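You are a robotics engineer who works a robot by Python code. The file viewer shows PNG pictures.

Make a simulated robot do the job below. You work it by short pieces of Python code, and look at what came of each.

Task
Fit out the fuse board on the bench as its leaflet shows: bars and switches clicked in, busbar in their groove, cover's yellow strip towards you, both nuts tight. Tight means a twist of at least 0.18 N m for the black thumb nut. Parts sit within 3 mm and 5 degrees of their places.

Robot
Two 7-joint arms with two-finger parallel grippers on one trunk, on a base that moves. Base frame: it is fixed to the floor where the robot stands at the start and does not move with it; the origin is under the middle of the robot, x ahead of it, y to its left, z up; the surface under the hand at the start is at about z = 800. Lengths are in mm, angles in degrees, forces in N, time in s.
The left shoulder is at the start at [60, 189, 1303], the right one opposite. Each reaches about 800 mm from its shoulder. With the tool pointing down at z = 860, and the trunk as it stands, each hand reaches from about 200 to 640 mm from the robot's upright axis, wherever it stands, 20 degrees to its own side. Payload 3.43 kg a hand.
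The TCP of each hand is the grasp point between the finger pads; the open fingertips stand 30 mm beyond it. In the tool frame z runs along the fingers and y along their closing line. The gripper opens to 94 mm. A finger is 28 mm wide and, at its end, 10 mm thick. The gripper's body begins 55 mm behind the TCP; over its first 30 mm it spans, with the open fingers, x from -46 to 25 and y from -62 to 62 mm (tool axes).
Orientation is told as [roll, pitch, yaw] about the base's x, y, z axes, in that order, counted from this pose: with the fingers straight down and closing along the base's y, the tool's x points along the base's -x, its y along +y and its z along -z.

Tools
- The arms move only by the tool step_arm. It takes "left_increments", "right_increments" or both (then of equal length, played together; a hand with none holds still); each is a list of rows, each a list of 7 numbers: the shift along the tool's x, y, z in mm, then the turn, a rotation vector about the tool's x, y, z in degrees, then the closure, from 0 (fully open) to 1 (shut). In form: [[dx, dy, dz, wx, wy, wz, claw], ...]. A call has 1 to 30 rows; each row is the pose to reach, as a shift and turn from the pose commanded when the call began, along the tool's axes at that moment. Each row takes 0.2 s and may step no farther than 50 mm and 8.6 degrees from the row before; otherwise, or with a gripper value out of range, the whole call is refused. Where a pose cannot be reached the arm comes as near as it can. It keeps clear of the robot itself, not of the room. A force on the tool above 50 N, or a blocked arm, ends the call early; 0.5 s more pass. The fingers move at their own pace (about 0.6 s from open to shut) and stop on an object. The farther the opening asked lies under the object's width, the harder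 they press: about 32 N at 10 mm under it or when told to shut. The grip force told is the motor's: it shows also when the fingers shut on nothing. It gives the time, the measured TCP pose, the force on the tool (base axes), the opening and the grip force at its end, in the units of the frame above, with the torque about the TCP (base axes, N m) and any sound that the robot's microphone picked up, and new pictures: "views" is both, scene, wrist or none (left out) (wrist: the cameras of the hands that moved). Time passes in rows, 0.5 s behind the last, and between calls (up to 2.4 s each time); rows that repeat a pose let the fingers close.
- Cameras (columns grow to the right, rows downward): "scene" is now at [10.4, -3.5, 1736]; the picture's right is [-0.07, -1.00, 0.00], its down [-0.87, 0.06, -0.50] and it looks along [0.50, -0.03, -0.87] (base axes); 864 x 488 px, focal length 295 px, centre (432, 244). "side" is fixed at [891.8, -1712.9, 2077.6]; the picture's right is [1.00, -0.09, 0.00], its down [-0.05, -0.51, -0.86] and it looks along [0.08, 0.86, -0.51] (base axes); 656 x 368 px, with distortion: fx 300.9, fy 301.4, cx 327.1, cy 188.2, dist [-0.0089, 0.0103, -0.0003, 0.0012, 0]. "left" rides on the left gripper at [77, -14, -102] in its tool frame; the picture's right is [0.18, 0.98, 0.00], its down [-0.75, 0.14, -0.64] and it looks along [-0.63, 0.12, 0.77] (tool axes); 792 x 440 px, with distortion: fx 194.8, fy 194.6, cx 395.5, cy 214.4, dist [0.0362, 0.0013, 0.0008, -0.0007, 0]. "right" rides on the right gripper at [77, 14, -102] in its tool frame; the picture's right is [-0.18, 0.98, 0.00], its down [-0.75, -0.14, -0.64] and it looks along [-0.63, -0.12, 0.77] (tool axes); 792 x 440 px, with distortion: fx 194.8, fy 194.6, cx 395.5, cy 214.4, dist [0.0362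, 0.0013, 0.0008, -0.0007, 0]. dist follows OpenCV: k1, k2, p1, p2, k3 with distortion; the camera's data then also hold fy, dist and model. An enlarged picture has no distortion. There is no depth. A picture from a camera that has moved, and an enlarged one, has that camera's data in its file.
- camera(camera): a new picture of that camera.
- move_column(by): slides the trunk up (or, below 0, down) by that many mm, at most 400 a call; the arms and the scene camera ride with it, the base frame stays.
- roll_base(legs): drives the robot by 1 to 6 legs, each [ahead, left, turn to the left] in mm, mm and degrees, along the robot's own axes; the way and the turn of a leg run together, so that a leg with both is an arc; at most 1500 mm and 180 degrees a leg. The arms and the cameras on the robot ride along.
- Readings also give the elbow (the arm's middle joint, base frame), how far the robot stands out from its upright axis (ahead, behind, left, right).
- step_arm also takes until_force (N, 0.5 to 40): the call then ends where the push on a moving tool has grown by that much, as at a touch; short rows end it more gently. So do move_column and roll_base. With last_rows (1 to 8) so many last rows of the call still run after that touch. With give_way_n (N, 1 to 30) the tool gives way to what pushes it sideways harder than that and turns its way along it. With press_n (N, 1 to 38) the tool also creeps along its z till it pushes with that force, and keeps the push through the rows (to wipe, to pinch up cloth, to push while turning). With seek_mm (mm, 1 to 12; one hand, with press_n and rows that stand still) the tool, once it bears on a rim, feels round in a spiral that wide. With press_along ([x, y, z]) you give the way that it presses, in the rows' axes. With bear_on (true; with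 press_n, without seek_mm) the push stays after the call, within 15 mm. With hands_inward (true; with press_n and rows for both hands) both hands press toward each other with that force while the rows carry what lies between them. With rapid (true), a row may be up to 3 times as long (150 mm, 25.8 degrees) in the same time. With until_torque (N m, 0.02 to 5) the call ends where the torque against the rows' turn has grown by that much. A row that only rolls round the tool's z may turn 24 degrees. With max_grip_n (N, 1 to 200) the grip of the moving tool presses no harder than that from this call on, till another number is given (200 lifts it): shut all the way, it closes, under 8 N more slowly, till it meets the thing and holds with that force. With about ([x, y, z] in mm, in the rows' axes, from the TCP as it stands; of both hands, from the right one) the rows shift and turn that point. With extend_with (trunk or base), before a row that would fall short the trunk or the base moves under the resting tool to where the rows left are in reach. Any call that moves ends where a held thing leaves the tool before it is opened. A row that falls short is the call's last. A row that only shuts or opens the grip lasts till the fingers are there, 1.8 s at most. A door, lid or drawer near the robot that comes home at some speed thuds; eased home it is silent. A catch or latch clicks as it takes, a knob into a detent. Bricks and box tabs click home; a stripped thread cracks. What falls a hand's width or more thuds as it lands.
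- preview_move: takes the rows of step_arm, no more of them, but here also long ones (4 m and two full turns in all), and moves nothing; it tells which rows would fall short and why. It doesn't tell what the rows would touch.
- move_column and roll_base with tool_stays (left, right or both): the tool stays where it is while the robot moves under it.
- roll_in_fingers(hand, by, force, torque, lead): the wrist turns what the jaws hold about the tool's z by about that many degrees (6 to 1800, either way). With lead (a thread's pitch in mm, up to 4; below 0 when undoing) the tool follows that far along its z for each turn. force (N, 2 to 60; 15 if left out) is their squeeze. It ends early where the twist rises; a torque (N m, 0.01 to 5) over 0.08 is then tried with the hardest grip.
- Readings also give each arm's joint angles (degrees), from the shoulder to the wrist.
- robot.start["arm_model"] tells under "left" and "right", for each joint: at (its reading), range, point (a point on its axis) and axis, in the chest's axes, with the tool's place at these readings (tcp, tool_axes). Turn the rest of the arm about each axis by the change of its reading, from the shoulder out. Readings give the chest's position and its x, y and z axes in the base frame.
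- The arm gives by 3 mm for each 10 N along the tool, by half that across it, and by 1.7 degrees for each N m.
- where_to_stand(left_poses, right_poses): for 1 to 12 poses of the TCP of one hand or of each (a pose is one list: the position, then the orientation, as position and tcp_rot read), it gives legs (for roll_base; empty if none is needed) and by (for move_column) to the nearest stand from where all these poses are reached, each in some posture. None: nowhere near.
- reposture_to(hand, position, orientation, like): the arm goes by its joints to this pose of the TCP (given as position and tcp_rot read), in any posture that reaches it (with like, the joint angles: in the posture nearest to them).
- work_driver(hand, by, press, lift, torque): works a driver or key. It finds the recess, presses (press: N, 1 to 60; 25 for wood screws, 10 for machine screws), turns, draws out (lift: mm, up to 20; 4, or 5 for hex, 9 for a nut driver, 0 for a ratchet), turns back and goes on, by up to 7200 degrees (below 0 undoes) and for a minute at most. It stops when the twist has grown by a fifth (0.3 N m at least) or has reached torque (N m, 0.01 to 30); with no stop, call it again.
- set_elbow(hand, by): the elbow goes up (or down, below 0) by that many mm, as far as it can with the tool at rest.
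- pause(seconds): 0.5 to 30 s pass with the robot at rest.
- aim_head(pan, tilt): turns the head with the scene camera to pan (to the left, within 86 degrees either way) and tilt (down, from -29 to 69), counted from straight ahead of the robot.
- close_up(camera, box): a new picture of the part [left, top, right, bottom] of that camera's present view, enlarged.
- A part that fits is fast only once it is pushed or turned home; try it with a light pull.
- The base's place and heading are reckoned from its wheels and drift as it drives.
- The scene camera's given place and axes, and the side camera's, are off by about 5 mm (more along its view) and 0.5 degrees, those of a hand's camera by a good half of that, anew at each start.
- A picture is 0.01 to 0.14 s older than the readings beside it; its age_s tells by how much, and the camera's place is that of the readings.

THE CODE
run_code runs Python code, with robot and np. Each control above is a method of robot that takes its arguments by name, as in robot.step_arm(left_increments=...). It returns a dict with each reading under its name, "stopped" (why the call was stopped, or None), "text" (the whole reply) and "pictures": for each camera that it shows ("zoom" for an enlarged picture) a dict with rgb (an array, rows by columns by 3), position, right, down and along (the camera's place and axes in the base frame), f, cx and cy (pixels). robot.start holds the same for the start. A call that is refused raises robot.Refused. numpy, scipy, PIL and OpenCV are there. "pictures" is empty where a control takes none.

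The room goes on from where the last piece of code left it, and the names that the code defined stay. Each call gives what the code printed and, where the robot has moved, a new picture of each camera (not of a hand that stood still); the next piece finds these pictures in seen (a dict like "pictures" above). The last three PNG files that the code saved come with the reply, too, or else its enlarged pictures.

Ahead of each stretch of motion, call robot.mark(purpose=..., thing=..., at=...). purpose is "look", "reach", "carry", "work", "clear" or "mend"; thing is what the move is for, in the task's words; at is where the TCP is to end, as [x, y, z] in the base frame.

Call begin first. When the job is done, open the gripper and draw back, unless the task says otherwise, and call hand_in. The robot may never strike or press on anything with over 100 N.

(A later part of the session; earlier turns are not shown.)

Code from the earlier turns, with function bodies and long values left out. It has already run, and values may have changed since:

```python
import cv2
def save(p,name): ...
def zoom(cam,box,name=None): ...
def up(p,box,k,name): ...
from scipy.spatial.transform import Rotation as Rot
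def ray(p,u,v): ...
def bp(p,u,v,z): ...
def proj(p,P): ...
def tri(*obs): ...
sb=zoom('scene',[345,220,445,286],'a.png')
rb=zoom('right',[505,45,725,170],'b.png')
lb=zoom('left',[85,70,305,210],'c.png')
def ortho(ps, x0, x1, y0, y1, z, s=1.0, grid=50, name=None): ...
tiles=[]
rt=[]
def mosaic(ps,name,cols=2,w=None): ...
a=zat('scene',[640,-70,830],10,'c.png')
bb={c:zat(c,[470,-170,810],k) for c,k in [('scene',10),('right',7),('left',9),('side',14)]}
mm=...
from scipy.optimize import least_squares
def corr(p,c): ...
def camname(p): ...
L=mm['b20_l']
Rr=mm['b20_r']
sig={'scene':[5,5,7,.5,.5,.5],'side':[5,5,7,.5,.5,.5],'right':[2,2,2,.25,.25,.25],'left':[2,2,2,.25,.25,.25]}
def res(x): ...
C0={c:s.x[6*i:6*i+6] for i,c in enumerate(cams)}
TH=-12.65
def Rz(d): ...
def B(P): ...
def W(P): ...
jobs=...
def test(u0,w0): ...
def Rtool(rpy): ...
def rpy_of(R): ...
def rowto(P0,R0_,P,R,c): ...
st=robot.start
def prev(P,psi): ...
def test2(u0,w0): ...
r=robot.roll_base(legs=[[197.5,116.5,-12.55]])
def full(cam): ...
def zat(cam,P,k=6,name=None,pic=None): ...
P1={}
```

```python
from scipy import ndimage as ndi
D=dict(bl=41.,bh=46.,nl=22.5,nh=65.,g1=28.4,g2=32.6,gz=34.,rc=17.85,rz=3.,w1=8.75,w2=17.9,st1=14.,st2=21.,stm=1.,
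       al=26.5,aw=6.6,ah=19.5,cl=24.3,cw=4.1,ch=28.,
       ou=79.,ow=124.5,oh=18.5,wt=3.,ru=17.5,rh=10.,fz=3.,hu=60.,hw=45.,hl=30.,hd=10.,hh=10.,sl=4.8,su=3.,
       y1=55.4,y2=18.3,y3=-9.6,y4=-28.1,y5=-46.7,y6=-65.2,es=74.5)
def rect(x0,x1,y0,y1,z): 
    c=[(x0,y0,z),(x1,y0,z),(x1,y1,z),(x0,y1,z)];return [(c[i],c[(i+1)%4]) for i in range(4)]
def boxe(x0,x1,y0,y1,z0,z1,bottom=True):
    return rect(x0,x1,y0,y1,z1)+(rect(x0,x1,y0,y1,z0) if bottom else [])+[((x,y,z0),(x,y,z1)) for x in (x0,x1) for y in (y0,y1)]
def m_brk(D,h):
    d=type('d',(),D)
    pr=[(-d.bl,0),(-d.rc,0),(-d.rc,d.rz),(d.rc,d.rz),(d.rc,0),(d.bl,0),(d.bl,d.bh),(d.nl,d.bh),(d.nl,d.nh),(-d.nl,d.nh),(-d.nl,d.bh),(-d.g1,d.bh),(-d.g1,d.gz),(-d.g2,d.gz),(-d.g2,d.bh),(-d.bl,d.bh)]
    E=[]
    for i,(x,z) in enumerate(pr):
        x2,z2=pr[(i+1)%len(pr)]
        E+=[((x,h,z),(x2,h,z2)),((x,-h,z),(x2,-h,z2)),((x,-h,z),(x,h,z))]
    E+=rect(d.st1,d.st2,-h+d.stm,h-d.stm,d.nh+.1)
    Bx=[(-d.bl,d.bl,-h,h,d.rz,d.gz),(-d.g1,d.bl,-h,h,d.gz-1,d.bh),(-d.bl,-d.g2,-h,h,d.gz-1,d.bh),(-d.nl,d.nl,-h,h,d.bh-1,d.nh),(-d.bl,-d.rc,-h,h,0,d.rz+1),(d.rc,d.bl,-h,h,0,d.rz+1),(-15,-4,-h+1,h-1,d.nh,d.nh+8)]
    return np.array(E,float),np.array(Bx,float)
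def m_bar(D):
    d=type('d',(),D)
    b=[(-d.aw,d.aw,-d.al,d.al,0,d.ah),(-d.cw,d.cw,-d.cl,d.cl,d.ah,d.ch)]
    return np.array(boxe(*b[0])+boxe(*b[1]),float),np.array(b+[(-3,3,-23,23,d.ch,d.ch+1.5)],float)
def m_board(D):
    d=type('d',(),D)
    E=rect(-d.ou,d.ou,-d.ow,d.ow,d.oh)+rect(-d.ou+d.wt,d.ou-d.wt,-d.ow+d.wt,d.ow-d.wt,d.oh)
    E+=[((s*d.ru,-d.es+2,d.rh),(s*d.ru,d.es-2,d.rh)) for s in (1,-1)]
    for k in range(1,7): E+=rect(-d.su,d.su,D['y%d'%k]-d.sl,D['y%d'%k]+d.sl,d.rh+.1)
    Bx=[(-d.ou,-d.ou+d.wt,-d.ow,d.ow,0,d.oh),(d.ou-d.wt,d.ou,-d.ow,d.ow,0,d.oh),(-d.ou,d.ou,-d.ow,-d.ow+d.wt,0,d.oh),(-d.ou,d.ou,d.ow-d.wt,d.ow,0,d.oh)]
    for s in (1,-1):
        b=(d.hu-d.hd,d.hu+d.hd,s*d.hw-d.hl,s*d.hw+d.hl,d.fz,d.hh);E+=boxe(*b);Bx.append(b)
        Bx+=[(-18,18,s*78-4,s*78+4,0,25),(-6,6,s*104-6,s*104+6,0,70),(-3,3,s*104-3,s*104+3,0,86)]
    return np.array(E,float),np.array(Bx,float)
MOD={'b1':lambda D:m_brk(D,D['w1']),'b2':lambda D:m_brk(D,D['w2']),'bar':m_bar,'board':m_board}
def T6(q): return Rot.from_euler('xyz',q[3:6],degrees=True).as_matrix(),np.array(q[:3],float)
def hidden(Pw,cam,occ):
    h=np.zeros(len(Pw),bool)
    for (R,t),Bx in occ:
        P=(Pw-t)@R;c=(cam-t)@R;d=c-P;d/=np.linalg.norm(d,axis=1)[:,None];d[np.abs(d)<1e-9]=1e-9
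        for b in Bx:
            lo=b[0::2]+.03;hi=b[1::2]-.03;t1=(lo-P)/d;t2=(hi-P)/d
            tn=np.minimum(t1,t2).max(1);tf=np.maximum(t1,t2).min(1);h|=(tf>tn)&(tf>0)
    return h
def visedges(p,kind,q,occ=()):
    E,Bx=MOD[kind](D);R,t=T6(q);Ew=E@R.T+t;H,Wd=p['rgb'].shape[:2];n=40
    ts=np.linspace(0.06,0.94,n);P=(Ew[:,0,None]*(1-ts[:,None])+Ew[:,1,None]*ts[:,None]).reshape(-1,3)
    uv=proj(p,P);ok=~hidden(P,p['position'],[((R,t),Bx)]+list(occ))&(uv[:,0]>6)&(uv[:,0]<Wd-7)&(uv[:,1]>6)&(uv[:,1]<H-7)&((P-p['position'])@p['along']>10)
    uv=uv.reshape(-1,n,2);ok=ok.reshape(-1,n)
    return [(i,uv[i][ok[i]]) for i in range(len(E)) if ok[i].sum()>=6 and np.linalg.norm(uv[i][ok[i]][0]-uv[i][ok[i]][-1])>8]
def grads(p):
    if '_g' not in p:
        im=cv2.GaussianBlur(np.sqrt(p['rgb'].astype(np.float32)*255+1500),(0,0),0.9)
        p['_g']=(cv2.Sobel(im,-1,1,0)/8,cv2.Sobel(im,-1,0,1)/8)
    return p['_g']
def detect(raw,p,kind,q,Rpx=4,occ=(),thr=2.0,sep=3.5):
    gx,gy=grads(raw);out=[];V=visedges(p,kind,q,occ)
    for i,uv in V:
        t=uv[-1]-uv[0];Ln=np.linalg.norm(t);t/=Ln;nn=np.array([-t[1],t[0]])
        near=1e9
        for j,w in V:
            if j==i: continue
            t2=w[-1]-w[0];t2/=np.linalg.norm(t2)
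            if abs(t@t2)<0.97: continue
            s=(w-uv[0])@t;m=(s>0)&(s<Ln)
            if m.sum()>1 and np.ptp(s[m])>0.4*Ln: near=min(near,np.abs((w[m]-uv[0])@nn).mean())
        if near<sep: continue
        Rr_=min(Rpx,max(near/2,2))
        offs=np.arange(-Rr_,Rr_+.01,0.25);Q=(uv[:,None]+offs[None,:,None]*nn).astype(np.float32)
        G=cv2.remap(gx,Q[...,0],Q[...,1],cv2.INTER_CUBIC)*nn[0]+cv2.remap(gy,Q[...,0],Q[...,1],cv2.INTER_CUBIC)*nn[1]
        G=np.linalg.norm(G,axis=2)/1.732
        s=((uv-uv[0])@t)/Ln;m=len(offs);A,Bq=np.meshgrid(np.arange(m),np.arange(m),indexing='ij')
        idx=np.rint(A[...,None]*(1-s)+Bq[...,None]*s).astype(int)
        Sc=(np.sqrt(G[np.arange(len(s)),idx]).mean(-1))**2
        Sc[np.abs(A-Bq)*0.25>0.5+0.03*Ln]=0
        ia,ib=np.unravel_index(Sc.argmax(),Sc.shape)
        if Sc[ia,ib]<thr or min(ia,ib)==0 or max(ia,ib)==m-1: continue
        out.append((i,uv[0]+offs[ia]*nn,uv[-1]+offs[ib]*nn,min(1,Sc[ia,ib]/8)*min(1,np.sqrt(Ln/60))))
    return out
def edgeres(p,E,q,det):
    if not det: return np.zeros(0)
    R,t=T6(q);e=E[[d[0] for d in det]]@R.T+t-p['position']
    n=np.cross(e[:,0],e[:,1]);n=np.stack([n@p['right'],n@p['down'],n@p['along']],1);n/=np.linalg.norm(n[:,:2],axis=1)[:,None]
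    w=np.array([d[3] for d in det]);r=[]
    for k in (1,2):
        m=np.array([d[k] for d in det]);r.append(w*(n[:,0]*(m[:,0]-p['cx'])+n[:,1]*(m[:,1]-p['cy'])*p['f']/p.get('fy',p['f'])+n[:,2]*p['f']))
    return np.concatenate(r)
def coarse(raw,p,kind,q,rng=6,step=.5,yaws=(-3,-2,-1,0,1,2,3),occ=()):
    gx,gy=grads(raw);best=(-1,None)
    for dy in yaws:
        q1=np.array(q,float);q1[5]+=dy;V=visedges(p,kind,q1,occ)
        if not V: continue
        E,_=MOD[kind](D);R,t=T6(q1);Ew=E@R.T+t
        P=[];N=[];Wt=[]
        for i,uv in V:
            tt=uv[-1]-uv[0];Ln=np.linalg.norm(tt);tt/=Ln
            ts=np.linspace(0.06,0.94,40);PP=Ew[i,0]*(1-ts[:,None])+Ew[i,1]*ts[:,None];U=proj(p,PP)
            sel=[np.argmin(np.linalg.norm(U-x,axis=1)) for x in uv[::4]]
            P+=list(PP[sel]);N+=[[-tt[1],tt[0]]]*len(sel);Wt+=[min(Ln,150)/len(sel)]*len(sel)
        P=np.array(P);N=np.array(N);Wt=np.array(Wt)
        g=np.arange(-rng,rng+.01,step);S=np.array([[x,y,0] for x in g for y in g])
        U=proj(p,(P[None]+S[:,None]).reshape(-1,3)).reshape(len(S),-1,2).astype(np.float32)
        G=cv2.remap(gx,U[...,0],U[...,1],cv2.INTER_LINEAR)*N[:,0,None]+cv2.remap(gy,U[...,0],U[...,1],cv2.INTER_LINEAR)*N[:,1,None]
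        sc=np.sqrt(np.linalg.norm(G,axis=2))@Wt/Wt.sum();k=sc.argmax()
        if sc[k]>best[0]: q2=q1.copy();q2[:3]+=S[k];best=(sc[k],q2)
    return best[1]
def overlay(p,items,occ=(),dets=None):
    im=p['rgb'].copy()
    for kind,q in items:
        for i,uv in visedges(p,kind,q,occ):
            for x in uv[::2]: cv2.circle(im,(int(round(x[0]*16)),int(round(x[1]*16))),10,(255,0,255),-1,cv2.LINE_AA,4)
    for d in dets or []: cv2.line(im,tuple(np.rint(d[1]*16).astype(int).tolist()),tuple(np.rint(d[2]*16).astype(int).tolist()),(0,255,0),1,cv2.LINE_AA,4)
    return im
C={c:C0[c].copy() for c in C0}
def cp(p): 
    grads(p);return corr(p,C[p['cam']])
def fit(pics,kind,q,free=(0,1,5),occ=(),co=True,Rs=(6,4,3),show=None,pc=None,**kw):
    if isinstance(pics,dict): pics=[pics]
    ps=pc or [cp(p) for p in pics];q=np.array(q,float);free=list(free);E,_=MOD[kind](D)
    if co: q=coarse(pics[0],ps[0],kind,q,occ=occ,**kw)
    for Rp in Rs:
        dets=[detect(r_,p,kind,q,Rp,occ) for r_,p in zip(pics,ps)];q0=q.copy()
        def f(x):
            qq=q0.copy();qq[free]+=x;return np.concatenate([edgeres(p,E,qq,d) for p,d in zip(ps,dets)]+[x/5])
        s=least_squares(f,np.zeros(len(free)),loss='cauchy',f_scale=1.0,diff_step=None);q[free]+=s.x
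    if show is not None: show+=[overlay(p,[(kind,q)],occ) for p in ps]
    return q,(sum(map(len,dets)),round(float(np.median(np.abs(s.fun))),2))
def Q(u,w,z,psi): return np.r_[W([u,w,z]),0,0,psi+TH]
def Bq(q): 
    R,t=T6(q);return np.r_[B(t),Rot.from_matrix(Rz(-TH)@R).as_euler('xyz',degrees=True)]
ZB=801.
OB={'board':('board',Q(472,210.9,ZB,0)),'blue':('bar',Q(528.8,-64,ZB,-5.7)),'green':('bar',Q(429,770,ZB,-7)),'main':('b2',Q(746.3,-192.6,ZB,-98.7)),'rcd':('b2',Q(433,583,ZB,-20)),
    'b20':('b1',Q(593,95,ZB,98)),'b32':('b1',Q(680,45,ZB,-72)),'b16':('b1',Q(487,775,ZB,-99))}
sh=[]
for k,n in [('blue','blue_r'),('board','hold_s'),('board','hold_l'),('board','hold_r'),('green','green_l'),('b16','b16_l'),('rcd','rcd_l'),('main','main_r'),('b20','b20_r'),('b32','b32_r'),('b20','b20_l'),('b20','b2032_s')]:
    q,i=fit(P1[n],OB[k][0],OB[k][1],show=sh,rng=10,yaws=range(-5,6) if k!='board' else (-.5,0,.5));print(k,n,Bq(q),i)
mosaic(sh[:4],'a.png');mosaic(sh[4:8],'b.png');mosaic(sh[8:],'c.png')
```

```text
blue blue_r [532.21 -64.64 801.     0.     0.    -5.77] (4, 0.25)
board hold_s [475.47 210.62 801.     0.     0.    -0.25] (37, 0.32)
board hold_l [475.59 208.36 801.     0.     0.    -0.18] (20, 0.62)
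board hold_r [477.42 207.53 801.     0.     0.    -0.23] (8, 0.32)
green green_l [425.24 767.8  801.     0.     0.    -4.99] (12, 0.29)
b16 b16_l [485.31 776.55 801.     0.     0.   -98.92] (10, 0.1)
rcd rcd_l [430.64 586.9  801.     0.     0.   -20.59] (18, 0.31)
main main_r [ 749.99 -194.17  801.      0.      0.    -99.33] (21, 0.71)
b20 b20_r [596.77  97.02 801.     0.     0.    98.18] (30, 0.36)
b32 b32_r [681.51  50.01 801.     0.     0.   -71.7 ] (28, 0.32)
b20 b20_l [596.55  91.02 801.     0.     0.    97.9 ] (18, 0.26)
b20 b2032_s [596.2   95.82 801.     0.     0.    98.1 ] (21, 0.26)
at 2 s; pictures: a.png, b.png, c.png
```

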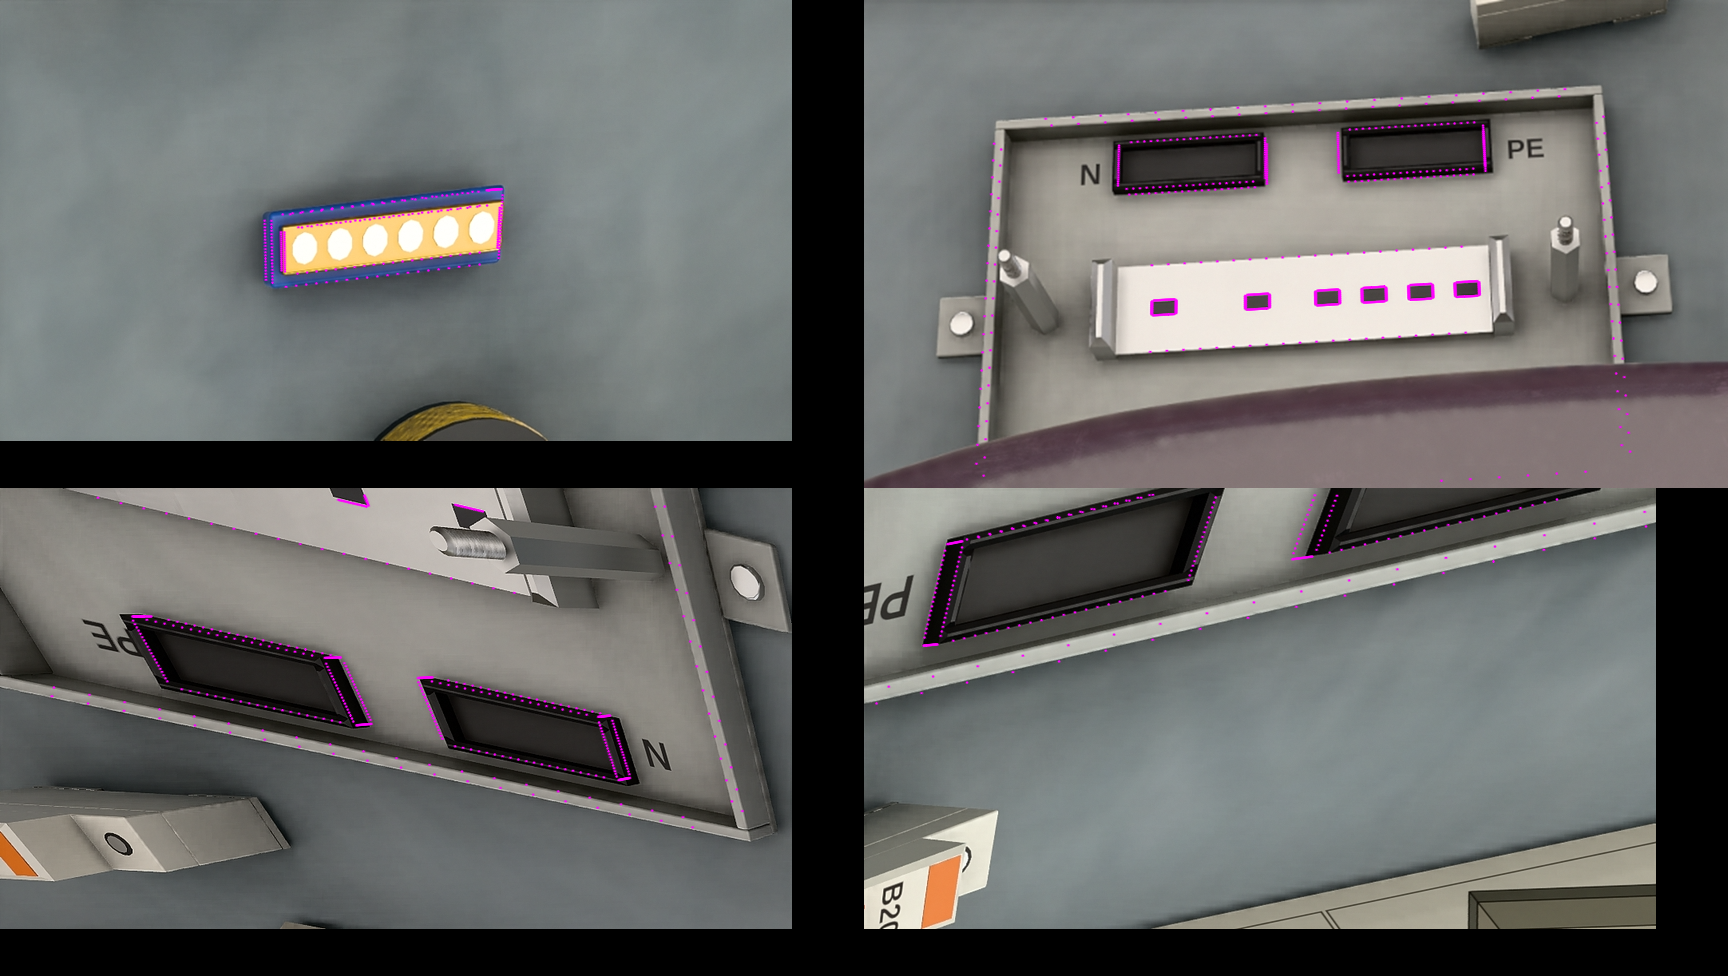

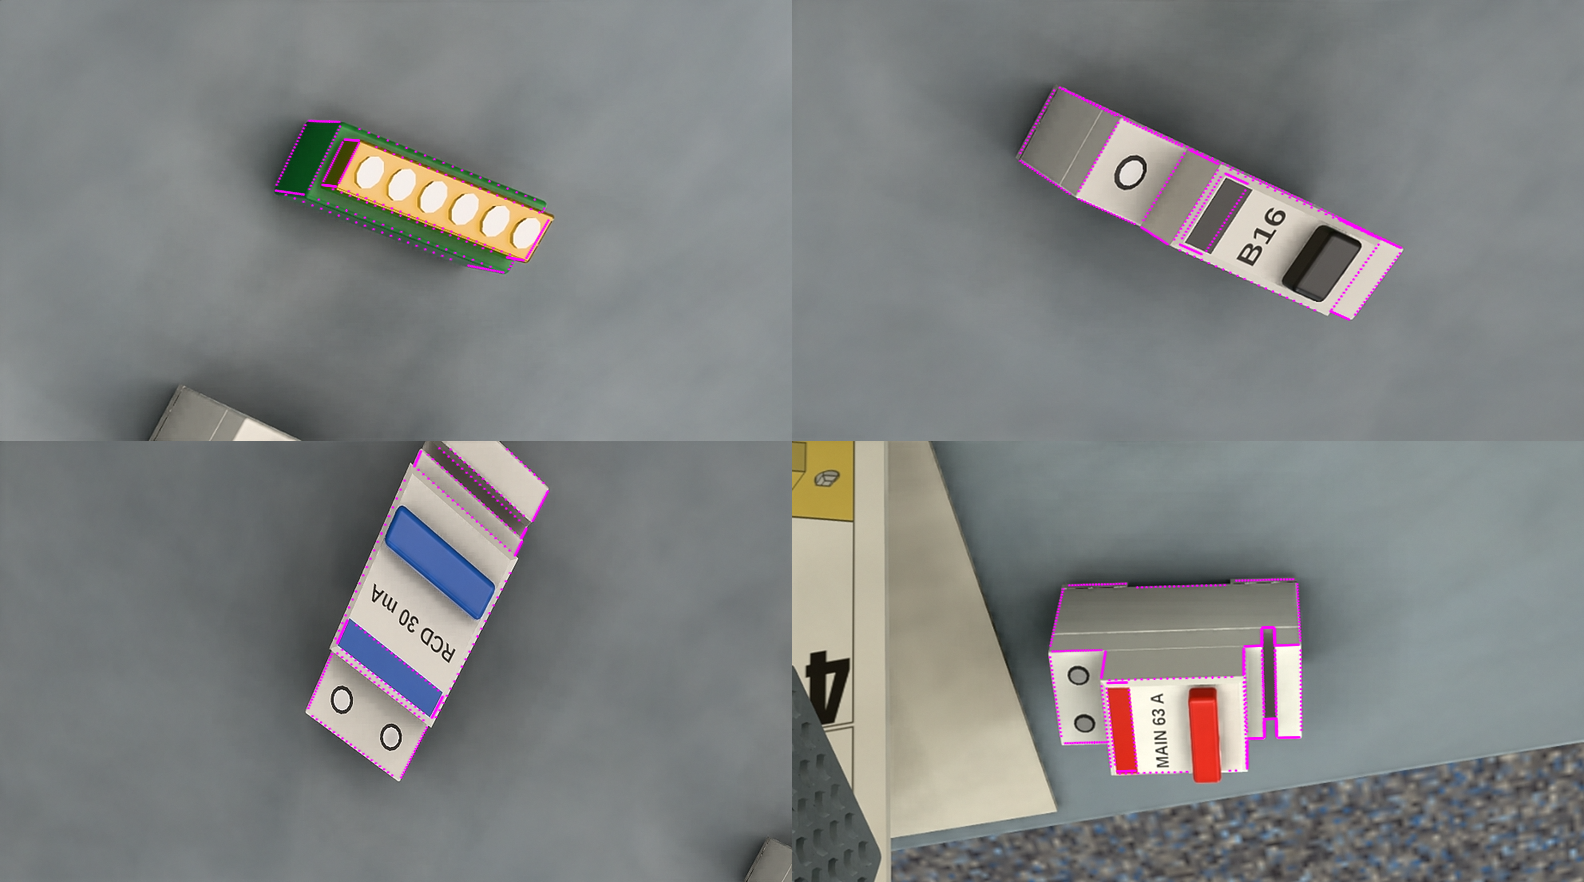

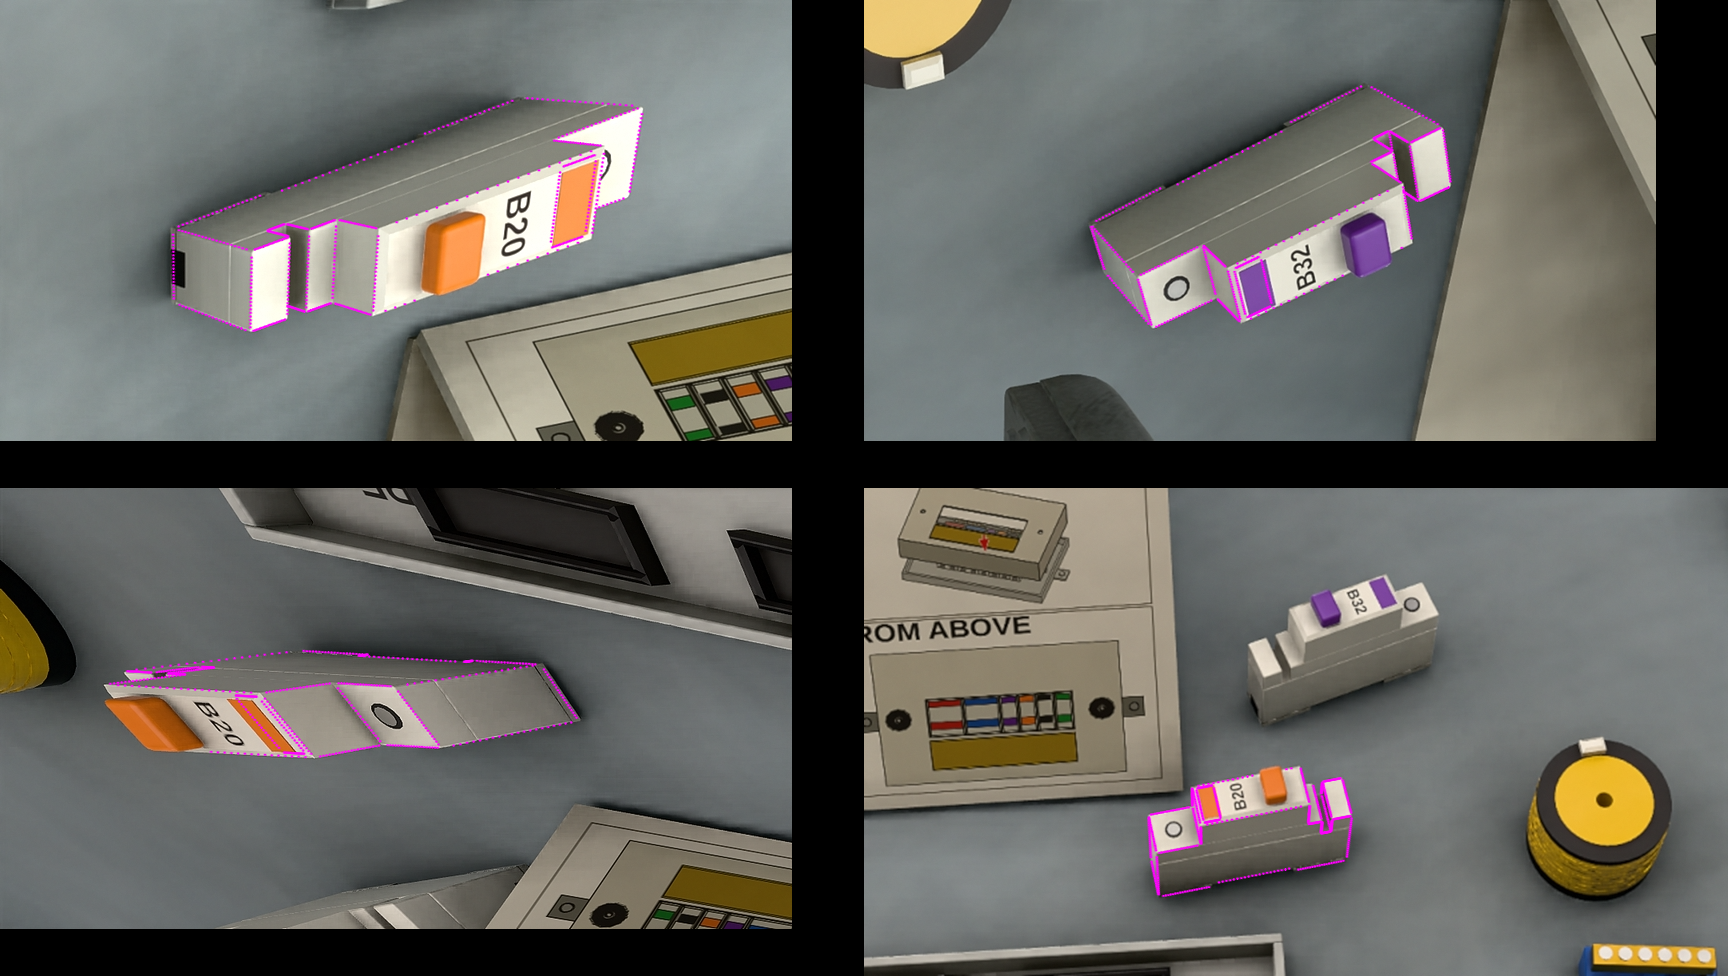

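```python
import time
D.update(hw=46.,hl=30.5,hd=10.3,stm=1.4,st1=13.8,st2=20.8)
VW=[]   # views
EP={0:np.array([3.,-1,0,0,0,-.25]),1:np.zeros(6)}   # map of each stand's reported frame into the working frame (about board centre)
PIV=W([472,211,801]);CUR=1
SH={}
def shot(p): return (p['cam'],)+tuple(np.round(p['position'],0))+tuple(np.round(p['right'],2))
def move_pic(p,e,piv):
    R=Rot.from_rotvec(np.radians(e[3:])).as_matrix();q=dict(p);q['position']=R@(p['position']-piv)+piv+e[:3]
    for k in ('right','down','along'): q[k]=R@p[k]
    return q
def wp(p,ep,Cc=None,E_=None,S_=None):
    Cc=Cc or C;E_=E_ or EP;S_=SH if S_ is None else S_
    q=corr(p,Cc[p['cam']])
    if shot(p) in S_: q=move_pic(q,S_[shot(p)],q['position'])
    return move_pic(q,E_[ep],PIV)
def addview(p,k,ep=None,show=None,**kw):
    ep=CUR if ep is None else ep;grads(p);kind,q=OB[k];pc=wp(p,ep);occ=kw.pop('occ',())
    q,i=fit(p,kind,q,pc=[pc],occ=occ,**kw)
    q6,i=fit(p,kind,q,pc=[pc],free=range(6),co=False,show=show,occ=occ,Rs=(4,3))
    VW.append(dict(p=p,k=k,ep=ep,det=detect(p,pc,kind,q6,3,occ),occ=occ));return q,i
def redetect():
    for v in VW:
        kind,q=OB[v['k']];pc=wp(v['p'],v['ep'])
        q6,i=fit(v['p'],kind,q,pc=[pc],free=range(6),co=False,Rs=(3,),occ=v['occ']);v['det']=detect(v['p'],pc,kind,q6,3,v['occ'])
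def BA(dims=(),verbose=True):
    global ZB
    from scipy.sparse import lil_matrix
    blocks={};x0=[];sg=[];mu=[]
    def add(n,v,s,m): 
        blocks[n]=slice(len(x0),len(x0)+len(v));x0.extend(v);sg.extend(s);mu.extend(m)
    for c in {v['p']['cam'] for v in VW}: add(('c',c),C[c],sig[c],np.zeros(6))
    for e in EP:
        if e!=CUR: add(('e',e),EP[e],[20,20,1,.08,.08,2],np.zeros(6))
    for s in {shot(v['p']) for v in VW}: add(('s',s),SH.get(s,np.zeros(6)),SSIG,np.zeros(6))
    ks={v['k'] for v in VW}
    for k in ks: add(('o',k),OB[k][1][[0,1,5]],[50,50,20],OB[k][1][[0,1,5]])
    add('z',[ZB],[10],[800])
    for d in dims: add(('d',d),[D[d]],[1.],[D[d]])
    x0=np.array(x0,float);sg=np.array(sg,float);mu=np.array(mu,float)
    def rv(v,x,Es):
        p=v['p'];q=np.zeros(6);q[[0,1,5]]=x[blocks['o',v['k']]];q[2]=x[blocks['z']][0]
        pc=corr(p,x[blocks['c',p['cam']]]);pc=move_pic(pc,x[blocks['s',v['sh']]],pc['position'])
        if v['ep']!=CUR: pc=move_pic(pc,x[blocks['e',v['ep']]],PIV)
        return edgeres(pc,Es[OB[v['k']][0]],q,v['det'])
    def getE(x):
        Dd=dict(D);Dd.update({d:x[blocks['d',d]][0] for d in dims});return {kd:MOD[kd](Dd)[0] for kd in {OB[k][0] for k in ks}}
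    for v in VW: v['sh']=shot(v['p'])
    x=x0.copy()
    for it in range(8):
        H=np.diag(1/sg**2);g=(x-mu)/sg**2;Es=getE(x);Ed={};allr=[]
        for d in dims: 
            xx=x.copy();xx[blocks['d',d]]+=1e-3;Ed[d]=getE(xx)
        for v in VW:
            r=rv(v,x,Es);v['r']=r
            if not len(r): continue
            bl=[('c',v['p']['cam']),('s',v['sh']),('o',v['k']),'z']+([('e',v['ep'])] if v['ep']!=CUR else [])
            ids=[i for b in bl for i in range(blocks[b].start,blocks[b].stop)];J=[]
            for i in ids:
                xx=x.copy();xx[i]+=1e-3;J.append((rv(v,xx,Es)-r)/1e-3)
            kd=OB[v['k']][0]
            for d in dims:
                if np.abs(Ed[d][kd]-Es[kd]).max()>0: ids.append(blocks['d',d].start);J.append((rv(v,x,Ed[d])-r)/1e-3)
            J=np.array(J).T;sc=[8,4,2,1,1,1,1,1][it];w=1/(1+(r/sc)**2)/0.8**2
            H[np.ix_(ids,ids)]+=J.T@(J*w[:,None]);g[ids]+=J.T@(w*r);allr+=list(r)
        x-=np.linalg.solve(H,g)
    sd=np.sqrt(np.diag(np.linalg.inv(H)));ZB=float(x[blocks['z']][0])
    for n,b in blocks.items():
        if n[0]=='c': C[n[1]]=x[b]
        if n[0]=='e': EP[n[1]]=x[b]
        if n[0]=='s': SH[n[1]]=x[b]
        if n[0]=='d': D[n[1]]=float(x[b][0])
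        if n[0]=='o': q=np.zeros(6);q[[0,1,5]]=x[b];q[2]=ZB;OB[n[1]]=(OB[n[1]][0],q)
        if verbose and n[0] in 'cez': print(n,x[b],'+-',sd[b])
    if verbose:
        print('med',np.median(np.abs(allr)),'shot rms',np.sqrt(np.mean([x[b]**2 for n,b in blocks.items() if n[0]=='s'],0)))
        for k in sorted(ks): print(k,Bq(OB[k][1])[[0,1,5]],'+-',sd[blocks['o',k]])
        if dims: print({d:round(D[d],2) for d in dims})
SSIG=[.4,.4,.4,.06,.06,.06]
for k,n in [('blue','blue_r'),('blue','blue_s'),('board','hold_s'),('board','hold_l'),('board','hold_r'),('green','green_l'),('b16','b16_l'),('rcd','rcd_l'),('main','main_r'),('main','main_s'),('b20','b20_r'),('b32','b32_r'),('b20','b20_l'),('b32','b32_l'),('b20','b2032_s'),('b32','b2032_s')]:
    q,i=addview(P1[n],k,rng=8,yaws=range(-3,4) if k!='board' else (-.25,));OB[k]=(OB[k][0],q)
sh=[]
def tile_for(ts,P):
    return min(ts,key=lambda t:np.abs((proj(t,P)[0]-np.array(t['rgb'].shape[1::-1])/2)/np.array(t['rgb'].shape[1::-1])).max())
OB['b6']=('b1',Q(388,3,ZB,-92))
old=[(sb,'board'),(rb,'board'),(lb,'board'),(a,'b20'),(a,'b32'),(L,'b20'),(Rr,'b20'),(mm['main_r'],'main'),(bb['scene'],'blue'),(bb['right'],'blue'),(bb['left'],'blue')]
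old+=[(tile_for(tiles,OB[k][1][:3]+[0,0,25]),k) for k in ['rcd','b16','green','b6']]+[(tile_for(rt,OB['b6'][1][:3]+[0,0,25]),'b6')]
for p,k in old:
    p['cam']=camname(p);q,i=addview(p,k,0,show=sh,rng=8,yaws=range(-3,4) if k!='board' else (0,));print(k,p['cam'],Bq(q),i)
t=time.time();dims=[d for d in D if d!='es'];BA(dims,False);redetect();BA(dims);print(time.time()-t)
mosaic([overlay(wp(v['p'],v['ep']),[OB[v['k']]]) for v in VW if v['k']=='board'],'a.png')
mosaic(sh[8:],'b.png')
```

```text
board scene [475.23 210.62 801.     0.     0.    -0.28] (43, 0.3)
board right [474.93 210.03 801.     0.     0.    -0.34] (42, 0.3)
board left [475.21 210.13 801.     0.     0.    -0.32] (30, 0.17)
b20 scene [596.05  96.13 801.     0.     0.    98.09] (25, 0.25)
b32 scene [680.3   49.24 801.     0.     0.   -71.81] (25, 0.16)
b20 left [596.84  94.25 801.     0.     0.    98.12] (28, 0.28)
b20 right [595.9   96.66 801.     0.     0.    98.2 ] (28, 0.32)
main right [ 749.07 -193.75  801.      0.      0.    -99.16] (23, 0.28)
blue scene [530.48 -64.63 801.     0.     0.    -5.69] (13, 0.28)
blue right [530.32 -65.19 801.     0.     0.    -5.56] (17, 0.23)
blue left [529.89 -64.34 801.     0.     0.    -5.75] (12, 0.42)
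rcd scene [431.2  586.77 801.     0.     0.   -20.65] (26, 0.22)
b16 scene [484.96 775.14 801.     0.     0.   -98.89] (13, 0.07)
green scene [424.47 765.48 801.     0.     0.    -5.56] (11, 0.33)
b6 scene [383.69   4.94 801.     0.     0.   -93.06] (18, 0.11)
b6 right [382.79   5.15 801.     0.     0.   -93.25] (15, 0.25)
('c', 'scene') [-0.52  2.44 -2.5   0.07 -0.24 -0.02] +- [1.73 1.73 2.14 0.08 0.09 0.13]
('c', 'left') [-0.59  0.75  0.27 -0.05  0.03 -0.4 ] +- [1.7  1.53 1.5  0.06 0.1  0.11]
('c', 'right') [ 0.23 -0.6  -0.    0.13  0.23  0.49] +- [1.68 1.52 1.5  0.06 0.1  0.11]
('e', 0) [ 3.76 -0.95  0.59 -0.03 -0.03 -0.22] +- [0.9  0.8  0.43 0.05 0.05 0.05]
z [802.72] +- [1.87]
med 0.15542031046057198 shot rms [0.17 0.1  0.13 0.03 0.01 0.02]
b16 [485.55 777.32 -98.91] +- [1.95 2.11 0.18]
b20 [596.17  97.17  98.14] +- [1.49 1.48 0.14]
b32 [680.48  50.37 -71.8 ] +- [1.59 1.58 0.15]
b6 [383.76   5.66 -93.25] +- [1.54 1.53 0.17]
blue [531.6  -63.49  -5.71] +- [1.59 1.63 0.17]
board [475.83 211.61  -0.27] +- [1.42 1.4  0.14]
green [425.99 769.64  -4.62] +- [1.93 2.11 0.17]
main [ 748.33 -192.5   -99.24] +- [1.89 1.99 0.16]
rcd [431.47 588.37 -20.53] +- [1.66 1.74 0.18]
{'bl': 40.87, 'bh': 46.83, 'nl': 22.51, 'nh': 65.55, 'g1': 28.43, 'g2': 32.54, 'gz': 34.69, 'rc': 17.92, 'rz': 3.33, 'w1': 8.79, 'w2': 18.07, 'st1': 13.51, 'st2': 20.43, 'stm': 1.73, 'al': 26.61, 'aw': 6.96, 'ah': 18.41, 'cl': 24.71, 'cw': 4.3, 'ch': 26.97, 'ou': 79.77, 'ow': 124.7, 'oh': 17.94, 'wt': 3.81, 'ru': 17.65, 'rh': 9.55, 'fz': 2.4, 'hu': 60.88, 'hw': 46.9, 'hl': 30.97, 'hd': 10.49, 'hh': 9.05, 'sl': 4.91, 'su': 2.75, 'y1': 55.82, 'y2': 18.59, 'y3': -9.22, 'y4': -27.78, 'y5': -46.36, 'y6': -64.92}
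3.443531036376953
at 2 s; pictures: a.png, b.png
```

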